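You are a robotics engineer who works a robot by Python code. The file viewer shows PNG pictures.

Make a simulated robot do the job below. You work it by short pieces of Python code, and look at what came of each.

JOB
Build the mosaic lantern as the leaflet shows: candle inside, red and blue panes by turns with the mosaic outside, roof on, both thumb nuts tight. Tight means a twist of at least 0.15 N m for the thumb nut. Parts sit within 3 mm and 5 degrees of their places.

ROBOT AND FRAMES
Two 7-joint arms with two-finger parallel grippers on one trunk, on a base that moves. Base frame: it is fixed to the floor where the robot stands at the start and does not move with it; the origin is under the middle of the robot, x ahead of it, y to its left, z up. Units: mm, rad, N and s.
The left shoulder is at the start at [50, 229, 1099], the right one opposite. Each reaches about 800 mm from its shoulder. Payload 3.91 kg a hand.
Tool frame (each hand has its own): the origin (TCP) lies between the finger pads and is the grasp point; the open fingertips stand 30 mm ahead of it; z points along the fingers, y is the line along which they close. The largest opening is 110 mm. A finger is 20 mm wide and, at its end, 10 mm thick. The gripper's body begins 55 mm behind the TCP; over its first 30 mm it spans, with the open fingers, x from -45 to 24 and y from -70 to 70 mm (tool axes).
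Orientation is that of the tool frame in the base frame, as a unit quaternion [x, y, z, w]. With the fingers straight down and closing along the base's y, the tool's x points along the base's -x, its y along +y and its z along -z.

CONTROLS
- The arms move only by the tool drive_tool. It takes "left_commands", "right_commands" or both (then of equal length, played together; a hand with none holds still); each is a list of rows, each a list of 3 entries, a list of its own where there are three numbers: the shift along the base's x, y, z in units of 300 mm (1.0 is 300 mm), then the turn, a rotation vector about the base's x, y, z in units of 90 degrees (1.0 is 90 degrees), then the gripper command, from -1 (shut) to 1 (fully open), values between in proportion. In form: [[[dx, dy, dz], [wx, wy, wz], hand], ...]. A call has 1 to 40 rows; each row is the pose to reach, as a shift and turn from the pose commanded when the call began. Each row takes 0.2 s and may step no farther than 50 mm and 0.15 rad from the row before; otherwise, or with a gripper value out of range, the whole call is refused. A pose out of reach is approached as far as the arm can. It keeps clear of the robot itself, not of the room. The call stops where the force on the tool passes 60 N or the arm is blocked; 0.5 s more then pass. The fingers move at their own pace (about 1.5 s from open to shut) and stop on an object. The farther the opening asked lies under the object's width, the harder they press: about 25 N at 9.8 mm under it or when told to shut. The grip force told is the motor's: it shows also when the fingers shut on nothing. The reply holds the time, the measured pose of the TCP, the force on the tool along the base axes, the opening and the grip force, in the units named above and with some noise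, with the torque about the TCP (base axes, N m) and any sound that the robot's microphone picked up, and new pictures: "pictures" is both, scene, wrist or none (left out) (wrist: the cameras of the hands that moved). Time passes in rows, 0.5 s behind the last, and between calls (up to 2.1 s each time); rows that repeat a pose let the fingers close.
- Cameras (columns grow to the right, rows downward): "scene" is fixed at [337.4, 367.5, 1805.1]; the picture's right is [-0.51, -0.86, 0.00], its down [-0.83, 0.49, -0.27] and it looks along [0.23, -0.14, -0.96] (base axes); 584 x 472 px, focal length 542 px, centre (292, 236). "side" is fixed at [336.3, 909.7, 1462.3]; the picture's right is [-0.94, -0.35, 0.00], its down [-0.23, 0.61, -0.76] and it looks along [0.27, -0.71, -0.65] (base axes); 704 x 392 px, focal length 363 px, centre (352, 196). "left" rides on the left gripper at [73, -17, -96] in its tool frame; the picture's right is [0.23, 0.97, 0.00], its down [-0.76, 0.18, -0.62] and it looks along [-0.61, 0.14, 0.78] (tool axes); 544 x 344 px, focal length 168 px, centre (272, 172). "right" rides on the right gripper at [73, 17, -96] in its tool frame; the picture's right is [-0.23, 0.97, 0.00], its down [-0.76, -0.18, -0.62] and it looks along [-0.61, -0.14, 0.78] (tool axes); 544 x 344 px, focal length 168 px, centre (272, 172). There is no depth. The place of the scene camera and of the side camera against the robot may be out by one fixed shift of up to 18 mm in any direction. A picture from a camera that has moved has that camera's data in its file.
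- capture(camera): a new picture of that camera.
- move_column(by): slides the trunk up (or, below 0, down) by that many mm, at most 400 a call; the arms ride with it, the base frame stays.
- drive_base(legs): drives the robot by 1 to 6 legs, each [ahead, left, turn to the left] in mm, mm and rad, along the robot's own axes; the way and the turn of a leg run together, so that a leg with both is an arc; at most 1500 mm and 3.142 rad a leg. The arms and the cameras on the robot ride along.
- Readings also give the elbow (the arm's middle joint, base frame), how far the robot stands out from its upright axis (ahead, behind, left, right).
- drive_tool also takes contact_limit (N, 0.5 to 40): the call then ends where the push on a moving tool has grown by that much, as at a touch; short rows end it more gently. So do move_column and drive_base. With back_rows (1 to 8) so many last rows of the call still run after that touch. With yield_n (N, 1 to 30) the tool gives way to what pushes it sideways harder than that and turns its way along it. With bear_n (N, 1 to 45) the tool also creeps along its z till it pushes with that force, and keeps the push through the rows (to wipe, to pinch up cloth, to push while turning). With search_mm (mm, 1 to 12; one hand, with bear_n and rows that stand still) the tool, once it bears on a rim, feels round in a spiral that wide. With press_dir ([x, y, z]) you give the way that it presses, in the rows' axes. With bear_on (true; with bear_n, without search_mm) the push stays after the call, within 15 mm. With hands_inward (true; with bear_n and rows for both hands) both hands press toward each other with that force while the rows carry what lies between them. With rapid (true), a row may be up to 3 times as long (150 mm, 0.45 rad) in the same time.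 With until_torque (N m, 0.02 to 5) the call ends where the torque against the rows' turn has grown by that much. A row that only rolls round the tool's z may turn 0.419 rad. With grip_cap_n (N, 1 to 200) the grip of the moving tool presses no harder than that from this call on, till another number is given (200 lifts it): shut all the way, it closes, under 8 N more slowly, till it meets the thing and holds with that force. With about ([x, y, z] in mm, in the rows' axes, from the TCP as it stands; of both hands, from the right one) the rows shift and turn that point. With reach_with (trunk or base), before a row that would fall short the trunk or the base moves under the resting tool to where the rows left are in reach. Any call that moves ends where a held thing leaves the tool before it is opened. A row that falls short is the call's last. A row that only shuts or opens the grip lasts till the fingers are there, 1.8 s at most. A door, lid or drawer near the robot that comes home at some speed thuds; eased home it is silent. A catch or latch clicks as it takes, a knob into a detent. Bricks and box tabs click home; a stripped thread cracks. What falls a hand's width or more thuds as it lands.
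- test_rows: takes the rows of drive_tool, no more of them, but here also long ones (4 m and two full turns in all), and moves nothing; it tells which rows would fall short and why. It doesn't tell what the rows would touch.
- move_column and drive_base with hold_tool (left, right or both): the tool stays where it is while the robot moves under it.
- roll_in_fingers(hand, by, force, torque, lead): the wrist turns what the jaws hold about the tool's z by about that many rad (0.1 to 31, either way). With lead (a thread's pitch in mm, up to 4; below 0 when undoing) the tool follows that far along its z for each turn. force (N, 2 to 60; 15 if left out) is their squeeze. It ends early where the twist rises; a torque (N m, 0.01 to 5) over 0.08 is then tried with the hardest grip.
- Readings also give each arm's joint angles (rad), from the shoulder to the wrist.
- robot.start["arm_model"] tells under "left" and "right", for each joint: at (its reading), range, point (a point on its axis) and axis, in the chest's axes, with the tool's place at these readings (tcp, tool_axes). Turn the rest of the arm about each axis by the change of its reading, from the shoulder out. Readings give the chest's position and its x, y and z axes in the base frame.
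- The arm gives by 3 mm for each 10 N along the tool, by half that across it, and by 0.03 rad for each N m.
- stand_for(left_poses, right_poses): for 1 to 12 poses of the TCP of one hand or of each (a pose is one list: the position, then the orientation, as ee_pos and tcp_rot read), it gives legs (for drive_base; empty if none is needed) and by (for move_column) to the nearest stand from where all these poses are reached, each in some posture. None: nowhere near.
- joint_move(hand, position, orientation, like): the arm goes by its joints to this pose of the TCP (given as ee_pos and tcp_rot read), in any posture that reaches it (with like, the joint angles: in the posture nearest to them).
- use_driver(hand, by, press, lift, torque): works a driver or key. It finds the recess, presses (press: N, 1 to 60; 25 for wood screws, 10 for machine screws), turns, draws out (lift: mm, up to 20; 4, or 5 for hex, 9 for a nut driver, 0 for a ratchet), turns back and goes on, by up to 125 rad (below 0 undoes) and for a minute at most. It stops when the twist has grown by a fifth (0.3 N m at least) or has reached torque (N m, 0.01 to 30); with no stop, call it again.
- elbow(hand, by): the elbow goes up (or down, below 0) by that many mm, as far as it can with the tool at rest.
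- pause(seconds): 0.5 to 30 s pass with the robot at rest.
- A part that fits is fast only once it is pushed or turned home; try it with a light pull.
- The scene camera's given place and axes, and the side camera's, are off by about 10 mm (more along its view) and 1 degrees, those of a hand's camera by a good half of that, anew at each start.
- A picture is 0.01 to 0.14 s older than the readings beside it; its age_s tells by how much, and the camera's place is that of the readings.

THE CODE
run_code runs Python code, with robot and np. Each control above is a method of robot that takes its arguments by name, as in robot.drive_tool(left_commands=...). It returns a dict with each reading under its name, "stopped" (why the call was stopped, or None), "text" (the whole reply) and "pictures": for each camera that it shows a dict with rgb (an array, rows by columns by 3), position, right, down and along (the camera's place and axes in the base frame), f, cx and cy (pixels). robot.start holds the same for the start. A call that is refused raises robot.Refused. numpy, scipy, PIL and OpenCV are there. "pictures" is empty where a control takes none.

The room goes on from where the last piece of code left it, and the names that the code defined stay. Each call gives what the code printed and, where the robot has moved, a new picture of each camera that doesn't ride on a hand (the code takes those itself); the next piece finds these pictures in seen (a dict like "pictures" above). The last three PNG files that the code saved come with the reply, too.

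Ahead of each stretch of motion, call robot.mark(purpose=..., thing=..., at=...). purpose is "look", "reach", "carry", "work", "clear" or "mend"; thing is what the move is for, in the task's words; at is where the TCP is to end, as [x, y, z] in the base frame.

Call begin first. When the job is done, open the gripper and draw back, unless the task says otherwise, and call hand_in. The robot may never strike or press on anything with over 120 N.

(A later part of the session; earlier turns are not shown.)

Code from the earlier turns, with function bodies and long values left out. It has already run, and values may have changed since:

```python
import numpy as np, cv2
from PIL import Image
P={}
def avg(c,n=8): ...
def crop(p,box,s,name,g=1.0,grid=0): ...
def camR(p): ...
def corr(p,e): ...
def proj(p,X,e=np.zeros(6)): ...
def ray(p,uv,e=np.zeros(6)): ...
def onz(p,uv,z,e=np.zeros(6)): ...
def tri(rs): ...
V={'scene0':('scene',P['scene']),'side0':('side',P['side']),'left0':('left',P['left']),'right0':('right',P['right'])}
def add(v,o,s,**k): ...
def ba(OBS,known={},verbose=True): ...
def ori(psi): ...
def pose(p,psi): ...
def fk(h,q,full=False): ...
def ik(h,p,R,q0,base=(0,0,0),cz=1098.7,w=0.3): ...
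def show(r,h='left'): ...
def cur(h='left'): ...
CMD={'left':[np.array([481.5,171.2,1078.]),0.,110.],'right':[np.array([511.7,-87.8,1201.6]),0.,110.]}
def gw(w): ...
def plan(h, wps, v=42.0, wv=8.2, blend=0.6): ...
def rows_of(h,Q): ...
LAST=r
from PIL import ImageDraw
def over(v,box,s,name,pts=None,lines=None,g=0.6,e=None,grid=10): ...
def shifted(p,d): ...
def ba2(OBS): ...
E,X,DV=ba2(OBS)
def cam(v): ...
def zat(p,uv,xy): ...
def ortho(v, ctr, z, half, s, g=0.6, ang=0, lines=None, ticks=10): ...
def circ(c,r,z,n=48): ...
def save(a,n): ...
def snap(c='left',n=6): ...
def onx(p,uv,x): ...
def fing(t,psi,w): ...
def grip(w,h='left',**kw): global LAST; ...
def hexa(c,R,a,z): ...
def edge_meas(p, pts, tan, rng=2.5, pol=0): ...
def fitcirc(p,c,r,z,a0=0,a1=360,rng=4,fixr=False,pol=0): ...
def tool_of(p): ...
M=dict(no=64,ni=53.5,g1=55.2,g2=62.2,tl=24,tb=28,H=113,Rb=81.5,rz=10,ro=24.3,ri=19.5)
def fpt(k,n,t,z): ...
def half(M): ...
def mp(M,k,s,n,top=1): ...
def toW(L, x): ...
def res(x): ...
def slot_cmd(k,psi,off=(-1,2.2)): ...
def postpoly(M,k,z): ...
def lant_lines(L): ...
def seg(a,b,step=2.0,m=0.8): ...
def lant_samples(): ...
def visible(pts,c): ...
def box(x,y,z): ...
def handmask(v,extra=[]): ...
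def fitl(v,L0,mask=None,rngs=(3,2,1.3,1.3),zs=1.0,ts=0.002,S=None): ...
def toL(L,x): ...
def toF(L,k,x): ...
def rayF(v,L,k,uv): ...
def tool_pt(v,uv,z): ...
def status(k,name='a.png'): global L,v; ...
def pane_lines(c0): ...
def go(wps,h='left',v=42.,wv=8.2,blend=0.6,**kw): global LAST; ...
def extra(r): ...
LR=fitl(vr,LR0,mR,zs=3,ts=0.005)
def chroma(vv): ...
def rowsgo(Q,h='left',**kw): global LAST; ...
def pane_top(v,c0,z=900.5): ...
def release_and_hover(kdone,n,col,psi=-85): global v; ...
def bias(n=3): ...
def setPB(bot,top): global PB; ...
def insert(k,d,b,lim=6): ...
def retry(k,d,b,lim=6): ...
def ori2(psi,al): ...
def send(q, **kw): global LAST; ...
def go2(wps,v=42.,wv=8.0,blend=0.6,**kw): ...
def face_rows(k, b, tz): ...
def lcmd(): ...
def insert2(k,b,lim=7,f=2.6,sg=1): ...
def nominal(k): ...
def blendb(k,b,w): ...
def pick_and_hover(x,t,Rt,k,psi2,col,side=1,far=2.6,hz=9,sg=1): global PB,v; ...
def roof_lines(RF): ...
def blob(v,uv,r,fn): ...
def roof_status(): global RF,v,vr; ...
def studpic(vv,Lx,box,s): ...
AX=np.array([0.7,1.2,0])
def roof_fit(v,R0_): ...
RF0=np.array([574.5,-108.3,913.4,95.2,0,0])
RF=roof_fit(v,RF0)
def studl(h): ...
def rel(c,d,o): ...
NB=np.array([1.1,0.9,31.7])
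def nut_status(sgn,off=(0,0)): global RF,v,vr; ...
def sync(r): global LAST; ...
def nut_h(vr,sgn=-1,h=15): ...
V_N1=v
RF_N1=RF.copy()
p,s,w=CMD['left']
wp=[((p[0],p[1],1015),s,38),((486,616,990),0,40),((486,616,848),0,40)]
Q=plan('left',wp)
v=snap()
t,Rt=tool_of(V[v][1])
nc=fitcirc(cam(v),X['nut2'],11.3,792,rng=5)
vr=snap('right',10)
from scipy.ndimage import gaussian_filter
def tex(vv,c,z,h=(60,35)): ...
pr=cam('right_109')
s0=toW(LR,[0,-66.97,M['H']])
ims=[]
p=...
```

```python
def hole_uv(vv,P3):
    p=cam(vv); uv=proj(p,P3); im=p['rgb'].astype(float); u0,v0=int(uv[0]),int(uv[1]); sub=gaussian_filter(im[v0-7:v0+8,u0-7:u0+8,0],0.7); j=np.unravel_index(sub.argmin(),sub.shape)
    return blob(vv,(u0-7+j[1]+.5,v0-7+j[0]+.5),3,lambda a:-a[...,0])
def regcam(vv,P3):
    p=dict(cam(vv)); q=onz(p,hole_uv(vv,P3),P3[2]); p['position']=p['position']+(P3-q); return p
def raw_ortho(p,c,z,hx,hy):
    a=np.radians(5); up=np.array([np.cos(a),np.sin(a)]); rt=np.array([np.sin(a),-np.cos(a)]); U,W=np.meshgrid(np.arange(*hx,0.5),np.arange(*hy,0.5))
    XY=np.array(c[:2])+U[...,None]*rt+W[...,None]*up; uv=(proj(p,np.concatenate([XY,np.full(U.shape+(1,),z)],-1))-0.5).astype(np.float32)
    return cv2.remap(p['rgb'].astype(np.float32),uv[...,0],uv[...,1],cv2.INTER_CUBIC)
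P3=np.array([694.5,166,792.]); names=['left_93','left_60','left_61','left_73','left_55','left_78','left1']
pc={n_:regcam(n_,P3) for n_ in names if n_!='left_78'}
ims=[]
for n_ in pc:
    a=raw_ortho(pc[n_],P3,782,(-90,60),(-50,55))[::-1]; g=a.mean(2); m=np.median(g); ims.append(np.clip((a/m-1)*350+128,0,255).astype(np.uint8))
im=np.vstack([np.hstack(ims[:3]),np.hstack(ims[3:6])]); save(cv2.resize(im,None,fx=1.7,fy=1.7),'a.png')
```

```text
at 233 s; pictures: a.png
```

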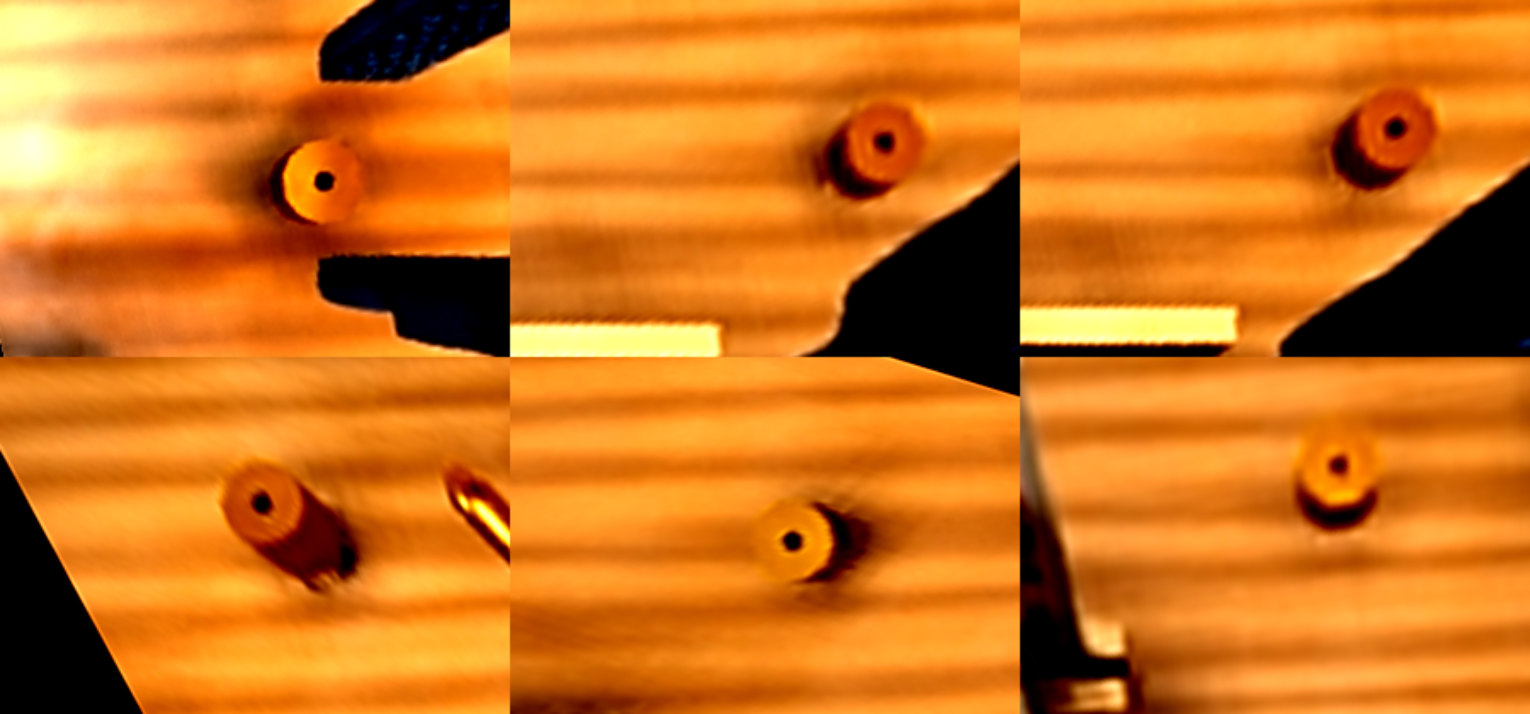

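```python
def hole_uv(vv,P3):
    p=cam(vv); uv=proj(p,P3); im=p['rgb'].astype(float)[...,0]; u0,v0=int(uv[0]),int(uv[1]); dog=gaussian_filter(im,0.8)-gaussian_filter(im,1.8); sub=dog[v0-5:v0+6,u0-5:u0+6]; j=np.unravel_index(sub.argmin(),sub.shape)
    return blob(vv,(u0-5+j[1]+.5,v0-5+j[0]+.5),3 if p['along']@(P3-p['position'])<230 else 2,lambda a:-a[...,0])
pc={n_:regcam(n_,P3) for n_ in ['left_93','left_60','left_61','left_73','left_55','left1']}
ims=[]
for n_ in pc:
    a=raw_ortho(pc[n_],P3,782,(-90,60),(-50,55))[::-1]; g=a.mean(2); m=np.median(g); ims.append(np.clip((a/m-1)*350+128,0,255).astype(np.uint8))
im=np.vstack([np.hstack(ims[:3]),np.hstack(ims[3:6])]); save(cv2.resize(im,None,fx=1.7,fy=1.7),'a.png')
def prof(n_,z):
    g=np.log(raw_ortho(pc[n_],P3,z,(-65,-35),(-38,52)).mean(2).mean(1)); return (gaussian_filter(g,2)-gaussian_filter(g,12))[10:-6]
zs=np.arange(772,790,0.25)
for a_ in ['left_55','left_93']:
    for b_ in ['left_60','left_61','left_73','left1']:
        sc=[np.corrcoef(prof(a_,z),prof(b_,z))[0,1] for z in zs]; print(a_,b_,'nut height',792-zs[np.argmax(sc)],round(max(sc),2))
```

```text
left_55 left_60 nut height 13.25 1.0
left_55 left_61 nut height 12.75 1.0
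left_55 left_73 nut height 12.5 0.97
left_55 left1 nut height 20.0 0.31
left_93 left_60 nut height 14.0 0.9
left_93 left_61 nut height 13.25 0.89
left_93 left_73 nut height 13.0 0.81
left_93 left1 nut height 20.0 0.09
at 233 s; pictures: a.png
```

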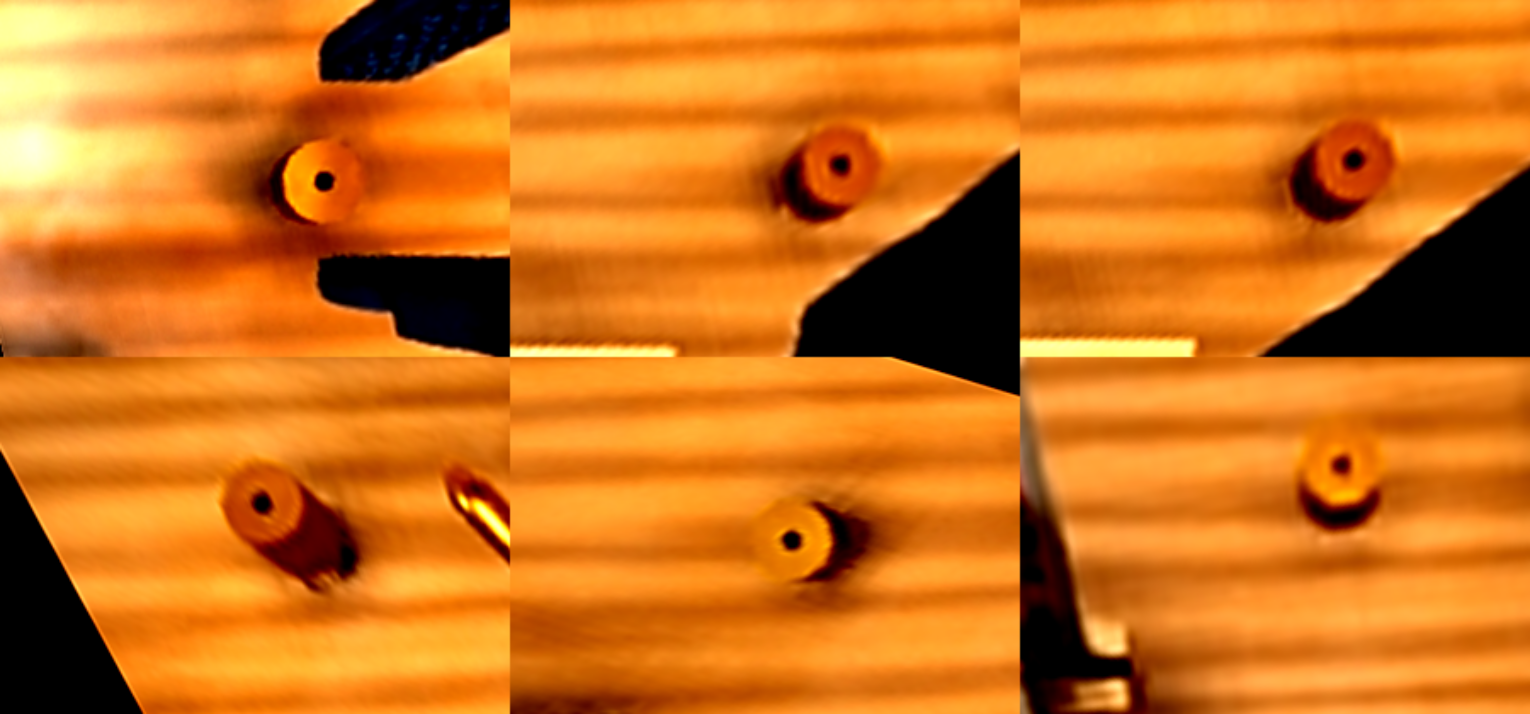

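```python
t,Rt=tool_of(V['left_108'][1])
dd=Rt@(Rt.T@(np.r_[nc[0][:2],792]-t)-[1.0,1.2,0]); xy=CMD['left'][0][:2]+dd[:2]
r=go([((*xy,828),0,36),((*xy,813.5),0,33)],v=12)
v0=snap(); t,Rt=tool_of(V[v0][1]); nc=fitcirc(cam(v0),nc[0],11.2,792,rng=4); it=Rt.T@(np.r_[nc[0][:2],792]-t); print(nc,'in tool',it)
a=over(v0,(230,110,320,190),7,'b.png',lines=[circ(nc[0],nc[0][2],792)],g=0.8)
if nc[1]<0.3 and np.linalg.norm((it-AX)[:2])<2.5:
    r=grip(0); v=snap(); b=over(v,(230,110,320,190),7,'b.png',g=0.8); save(np.hstack([a,b]),'b.png')
    if 19<r['left_width']<22:
        tg=np.array([579.8-12.0,-176.1+133.4+0.5,984.8]); p=CMD['left'][0]
        robot.mark(purpose='carry',thing='second thumb nut',at=[tg[0],tg[1],951])
        r=go([((p[0],p[1],890),0,0),((520,330,1000),5,0),((*tg[:2],1010),10,0),(tg,10,0)],v=42)
        v=snap(); V[v][1]['w']=20; t,Rt=tool_of(V[v][1]); RF=roof_fit(v,RF0); h1=toW(RF,[67,0,0])
        uvn=blob(v,(275,153.5),4,lambda a:-a[...,0]); print(uvn,tool_pt(v,uvn,21.7),'offset',t+Rt@NB-h1-[0,0,9.9])
        a=over(v,(255,115,295,170),14,'a.png',lines=studl(h1),g=0.7,grid=5); b=over(v,(130,20,310,212),4.011,'a.png',lines=roof_lines(RF),g=0.7); save(np.hstack([a,np.array(b)[:770]]),'a.png')
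```

```text
t 234.4 stop None | pos [483.0, 615.4, 813.2] rot [-0.    0.11  0.46] F [-0.1, -0.2, 0.1] T [0.01, 0.0, -0.02] w 32.1 g 0.1 q [1.028, 1.414, -1.525, 0.866, 1.833, -1.141, -0.604]
cmd [485.18 612.52 813.5 ]
view left_110
(array([485.79, 616.53,  11.41]), 0.09) in tool [-1.33  1.47 22.52]
t 235.0 stop None | pos [483.1, 615.4, 813.3] rot [-0.    0.11  0.46] F [-0.2, -0.8, -0.3] T [-0.01, -0.02, 0.01] w 21.8 g 25.2 q [1.028, 1.414, -1.525, 0.867, 1.833, -1.141, -0.604]
  >> left_mean force: [0.23, -0.02, -0.21]
  >> right_mean force: [-0.44, 0.31, -0.06]
view left_111
t 239.5 stop None | pos [567.2, -39.4, 983.6] rot [10.21 -0.07  0.47] F [0.1, -0.8, 1.8] T [0.03, -0.03, -0.02] w 21.8 g 24.6 q [1.489, 0.433, -1.419, 1.841, 1.525, -1.712, 1.58]
cmd [567.8 -42.2 984.8]
view left_112
left_112 L [ 573.68 -107.78  914.28   95.41] tilt [ 0.07 -0.06] n 101 med px 0.11
[275.   155.66] [-0.45  0.81 21.7 ] offset [ 0.2   2.64 29.16]
at 239 s; pictures: scene, side, b.png, a.png
```

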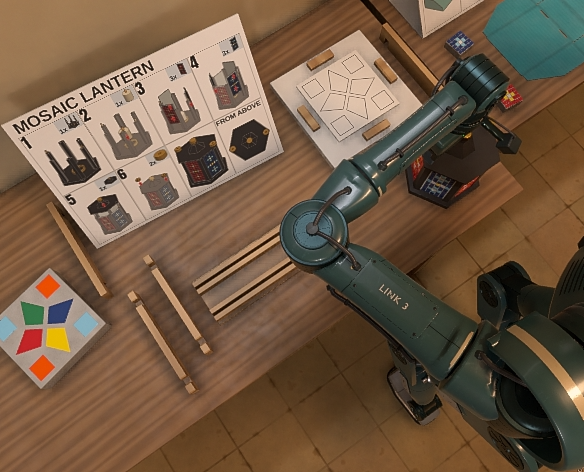

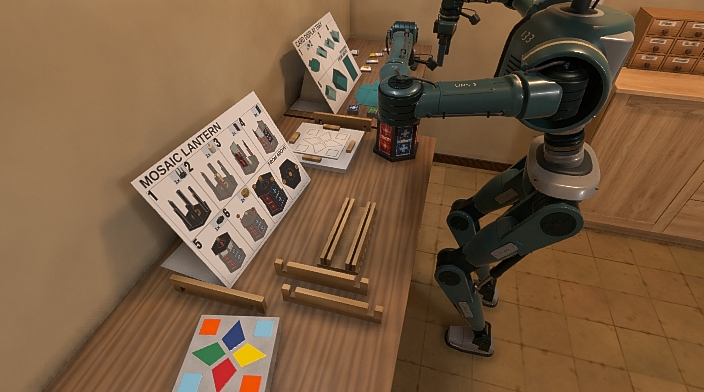

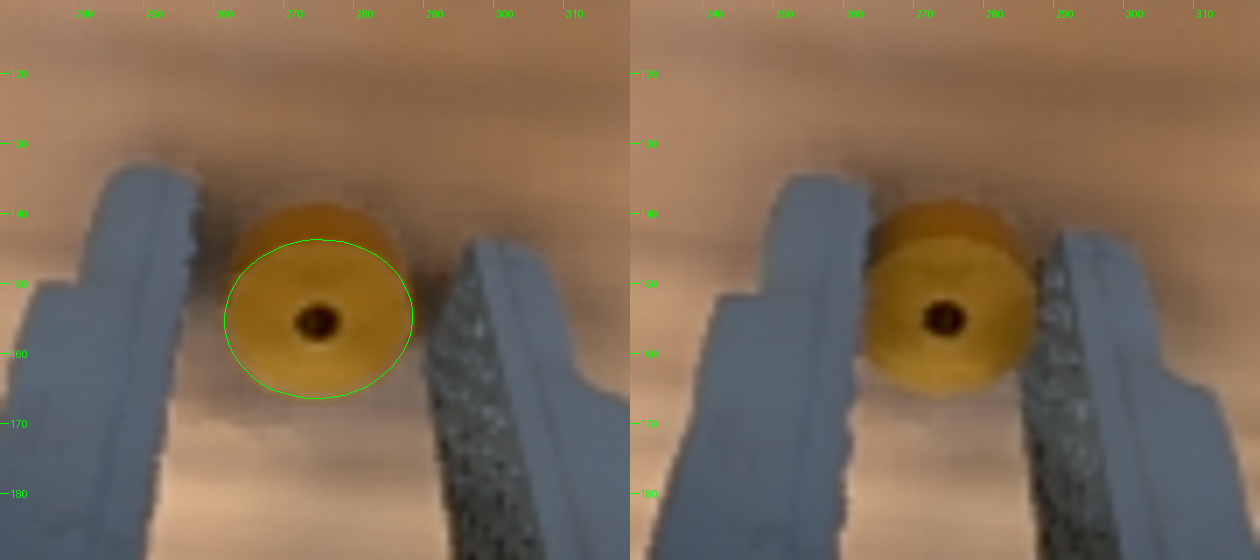

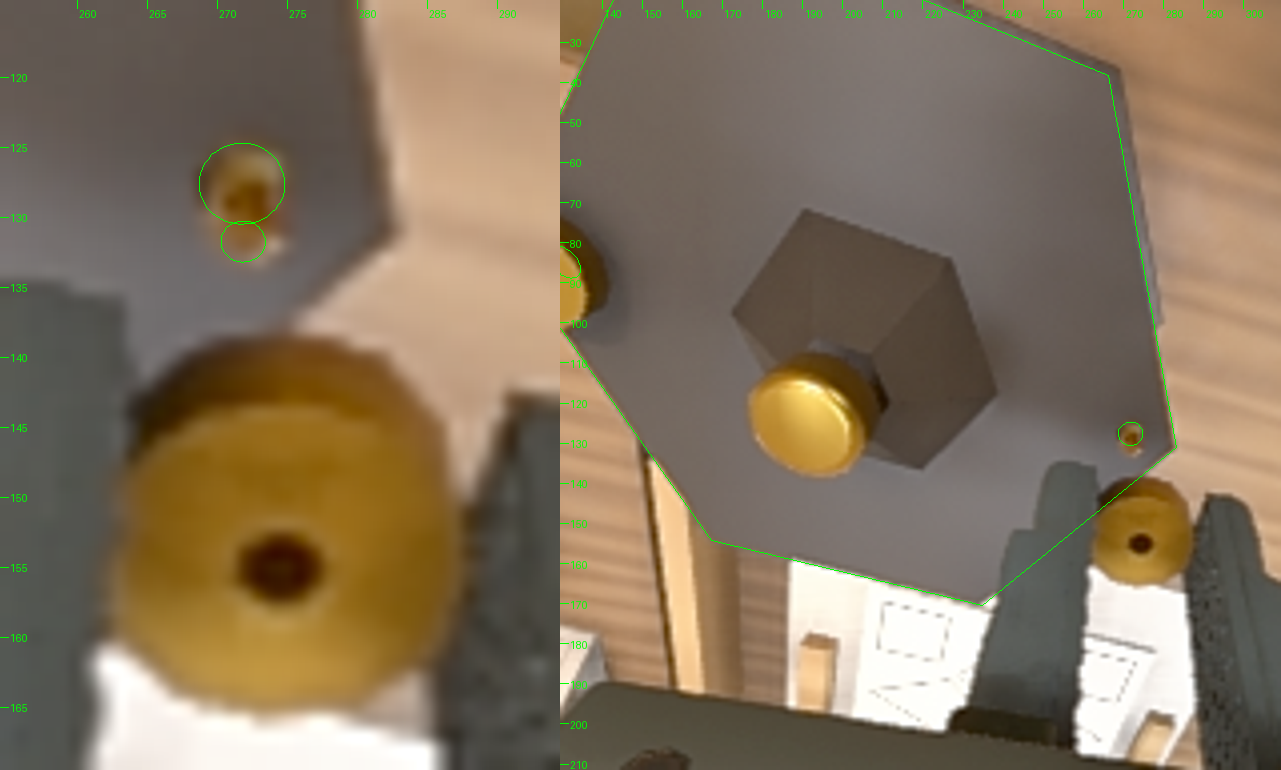

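```python
NB=np.array([-0.45,0.85,31.7]); off=(-0.1,0.4)
e=t+Rt@NB-h1-[off[0],off[1],9.9]; print(e)
p,psi,w=CMD['left']
r=go([(p+[0.2-e[0],-e[1],4.8-e[2]],psi,0)],v=10)
e=nut_status(1,off); Image.open('a.png').save('b.png')
if np.linalg.norm(e[:2]-[0.2,0])<1.6:
    p,psi,w=CMD['left']; p0=p+[0.8*(0.2-e[0]),-0.8*e[1],0]
    r=send([np.r_[p0+[0,0,z],psi,0,0] for z in (-0.3,-1.8,-3.5,-5.5,-7.5,-9.5,-11,-12.5)],contact_limit=4)
    e=nut_status(1,off)
```

```text
[ 1.83  2.47 29.17]
t 240.7 stop None | pos [565.3, -43.9, 960.9] rot [10.21 -0.07  0.47] F [0.3, -0.6, -0.6] T [0.04, 0.02, 0.03] w 21.8 g 25.1 q [1.447, 0.426, -1.449, 1.84, 1.477, -1.677, 1.583]
cmd [566.17 -44.67 960.43]
view left_113
left_113 L [ 574.33 -107.71  913.93   95.35] tilt [0.   0.01] n 98 med px 0.11
cam tcp [568.15 -42.44 961.14] nut bottom - tip [ 0.49 -0.64  5.62]
view right_114
t 242.8 stop stopped in row 8 (left hand): the force on the tool changed by as much as was asked; the commanded pose now lies on the row's line, as far along as the tool got | pos [565.7, -42.3, 952.4] rot [10.21  0.05  0.57] F [-3.3, 2.0, 0.4] T [0.03, 0.01, 0.02] w 21.4 g 25.0 q [1.429, 0.428, -1.459, 1.84, 1.459, -1.667, 1.58]
cmd [565.94 -44.16 952.38  10.     0.     0.  ]
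view left_115
left_115 L [ 574.14 -107.46  913.63   95.48] tilt [ 0.04 -0.  ] n 97 med px 0.04
cam tcp [567.34 -41.48 951.31] nut bottom - tip [ 0.03  0.13 -3.96]
view right_116
at 243 s; pictures: scene, side, b.png, a.png
```

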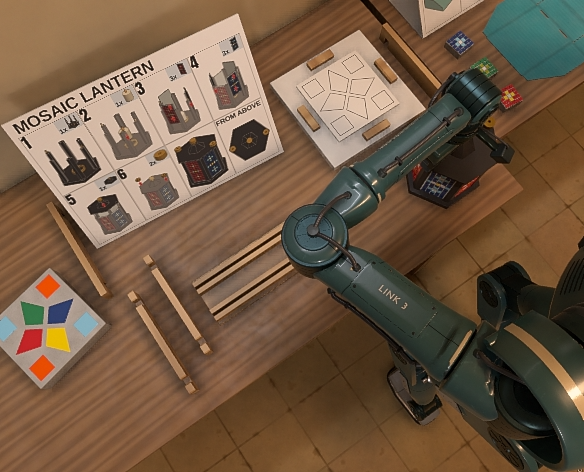

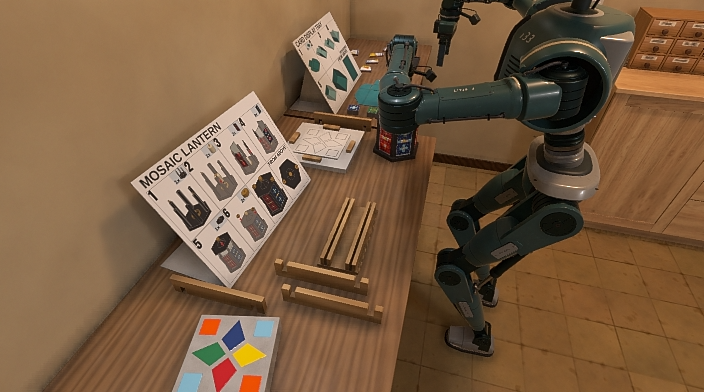

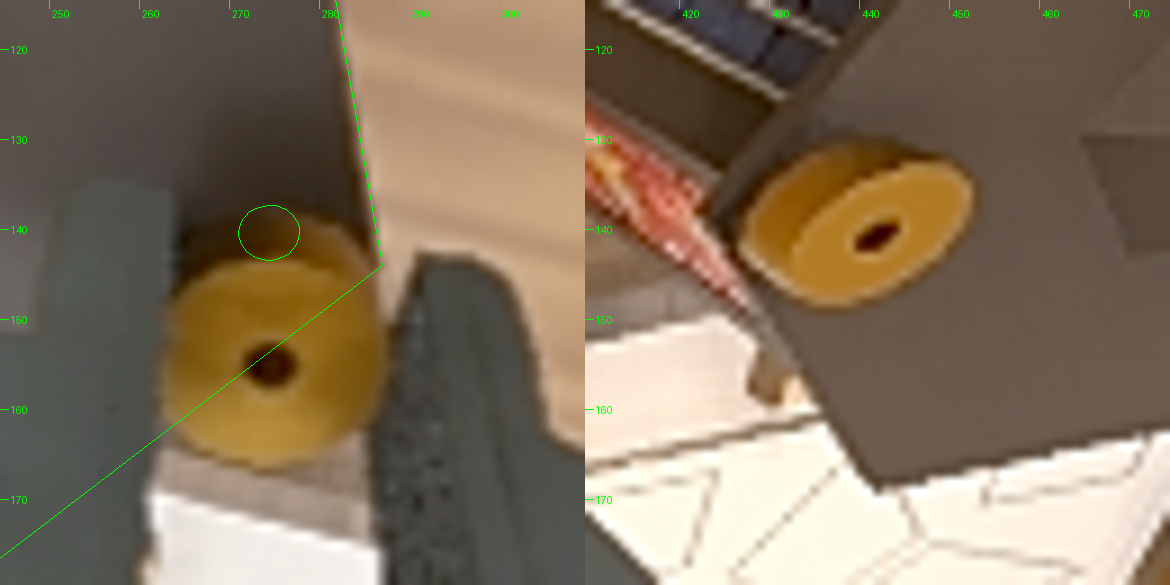

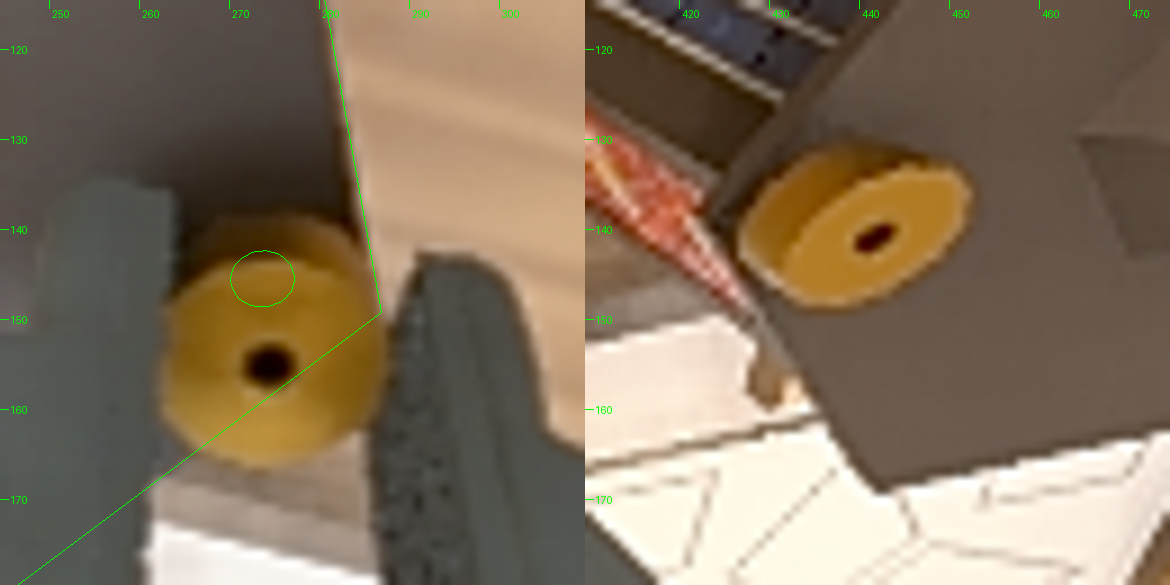

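```python
J7=[LAST['left_joint angles'][6]]
robot.mark(purpose='work',thing='second thumb nut',at=[566,-42,948])
r=robot.roll_in_fingers(hand='left',by=31,force=15,lead=0.8,torque=0.25); sync(r); show(r); extra(r); print(CMD['left'])
e=nut_status(1,off); nut_h(vr,-1,13)
t,Rt=tool_of(V[v][1]); uvn=blob(v,(275,155),5,lambda a:-a[...,0]); h1=toW(RF,[67,0,0]); print('nut2 top over roof',zat(cam(v),uvn,h1)-h1)
uvn=blob(V_N1,(275,155),5,lambda a:-a[...,0]); h2=toW(RF_N1,[-67,0,0]); print('nut1 same way',zat(cam(V_N1),uvn,h2)-h2)
over(v,(100,0,460,230),3,'b.png',lines=roof_lines(RF),g=0.7)
```

```text
t 303.4 stop the twist at the wrist rose to the torque asked for | pos [566.9, -42.3, 947.4] rot [-138.67   -0.13    0.3 ] F [0.3, -0.1, -0.2] T [0.0, 0.02, -0.01] w 34.7 g 0.1 q [1.225, 0.393, -1.239, 1.841, 1.304, -1.838, -1.058]
  >> left_mean force: [-0.09, -0.29, -0.03]
  >> right_mean force: [-0.03, 0.08, 0.0]
  >> fingers rolled: 25.621
  >> strokes: 11
[array([565.94, -44.16, 947.4 ]), np.float64(-138.67305022912055), 34.7]
view left_117
left_117 L [ 574.11 -107.17  914.49   95.4 ] tilt [0.02 0.01] n 59 med px 0.07
cam tcp [566.27 -41.83 946.57] nut bottom - tip [-1.14 -2.57 -9.54]
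view right_118
right_118 hole [442.33 141.5 ] top over roof [ 0.15 -0.12 13.93]
nut2 top over roof [ 0.51 -0.33 13.75]
nut1 same way [-0.29  0.38 14.57]
at 303 s; pictures: scene, side, a.png, b.png
```

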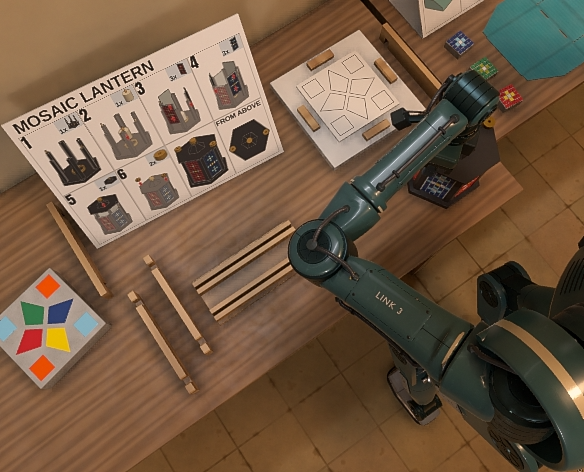

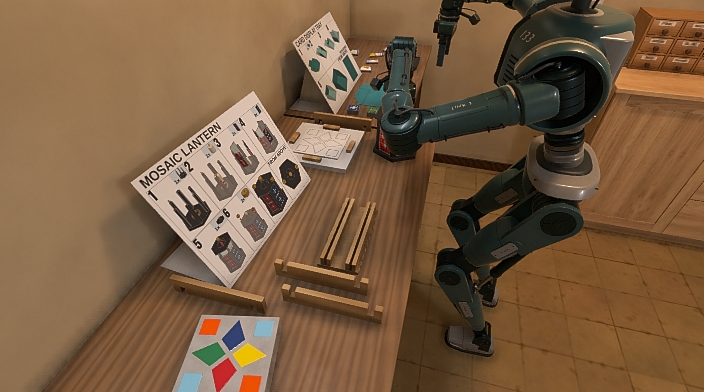

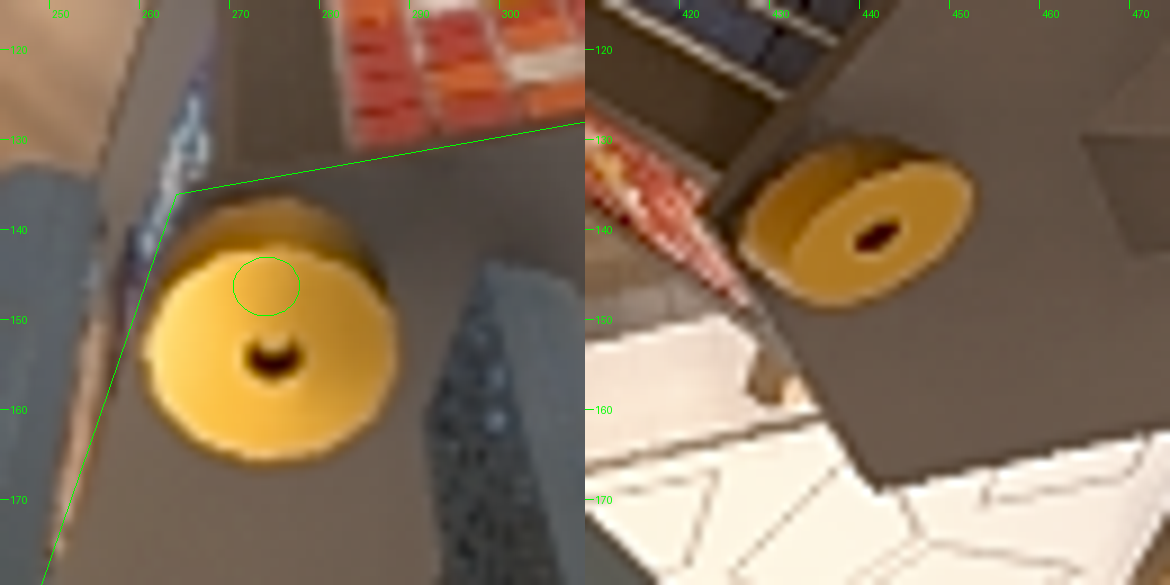

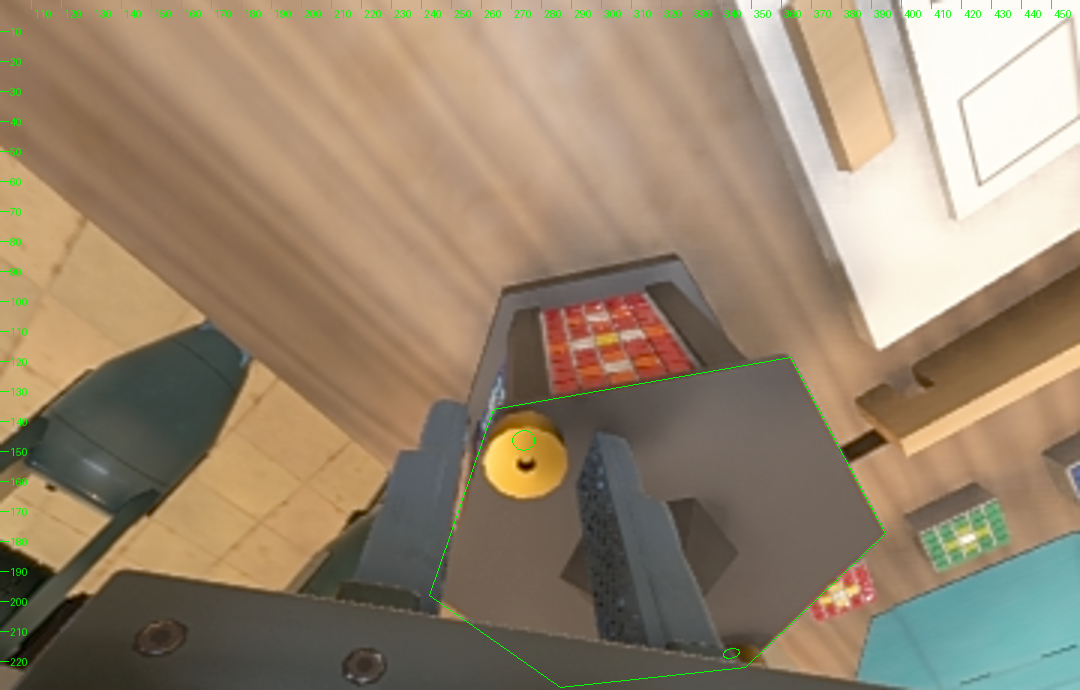

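```python
p,s,w=CMD['left']
robot.mark(purpose='clear',thing='lantern',at=[440,230,1060])
r=go([((p[0],p[1],1030),s,42),((440,230,1060),-85,110)],v=42)
vs=snap('side'); vc=snap('scene'); vr=snap('right'); vl=snap('left')
a=crop(V[vc][1],(395,95,515,215),5,'a.png',0.6); b=crop(V[vs][1],(360,92,435,167),8,'a.png',0.6); save(np.hstack([a,b]),'a.png')
crop(V[vr][1],(370,30,544,190),5,'b.png',0.6)
d1=np.abs(V[vc][1]['rgb'].astype(int)-P['scene']['rgb']).clip(0,80)*3; d2=np.abs(V[vs][1]['rgb'].astype(int)-P['side']['rgb']).clip(0,80)*3
save(np.hstack([d1,np.pad(d2,((0,80),(0,0),(0,0)))]).astype(np.uint8),'c.png')
```

```text
t 306.1 stop None | pos [440.7, 231.9, 1060.5] rot [-84.89   0.01   0.32] F [-0.1, -0.5, 0.1] T [0.01, 0.06, 0.0] w 110.0 g 0.0 q [1.634, 1.508, -1.237, 2.368, 1.861, -1.847, -0.581]
cmd [ 440.  230. 1060.]
view side_119
view scene_120
view right_121
view left_122
at 306 s; pictures: scene, side, a.png, b.png, c.png
```

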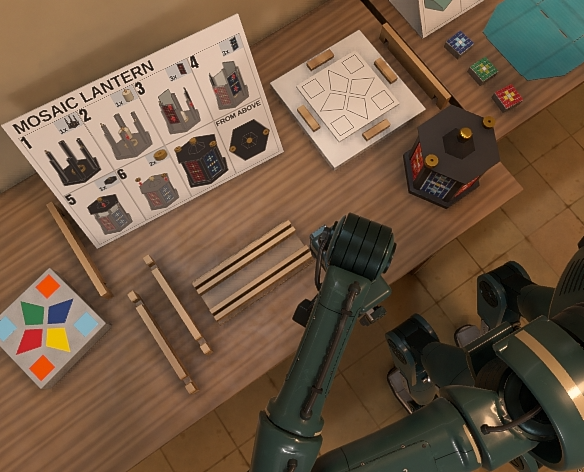

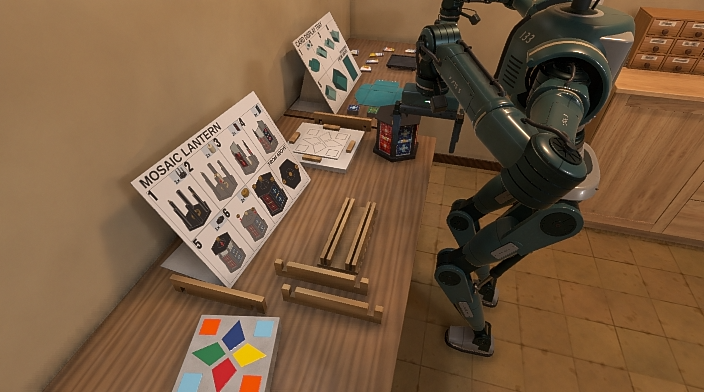

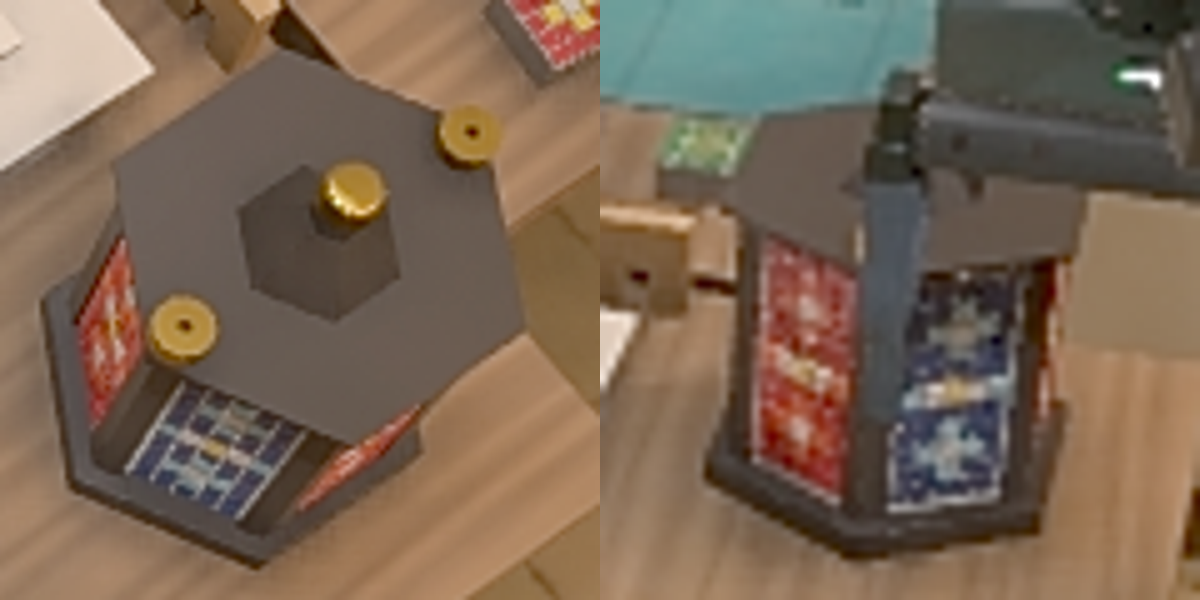

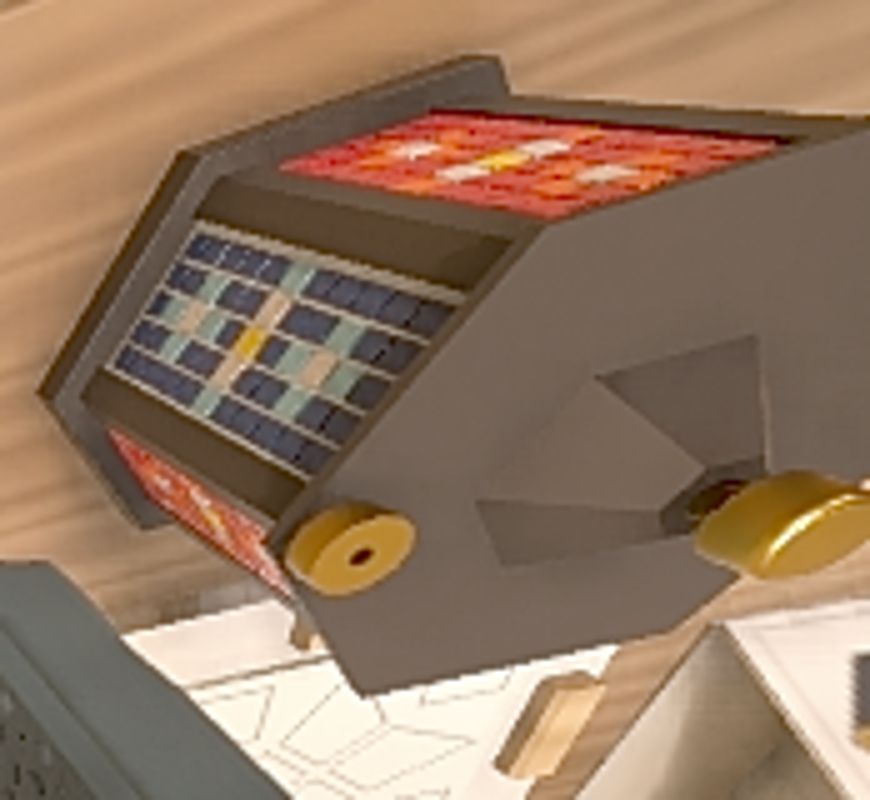

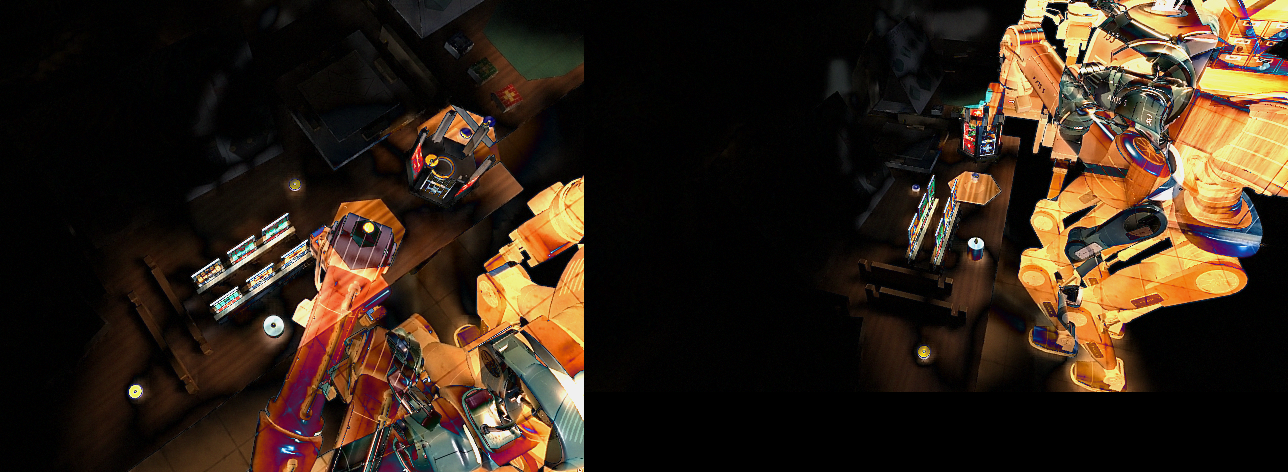

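Request:
hand_in()

```text
Handed in.
```

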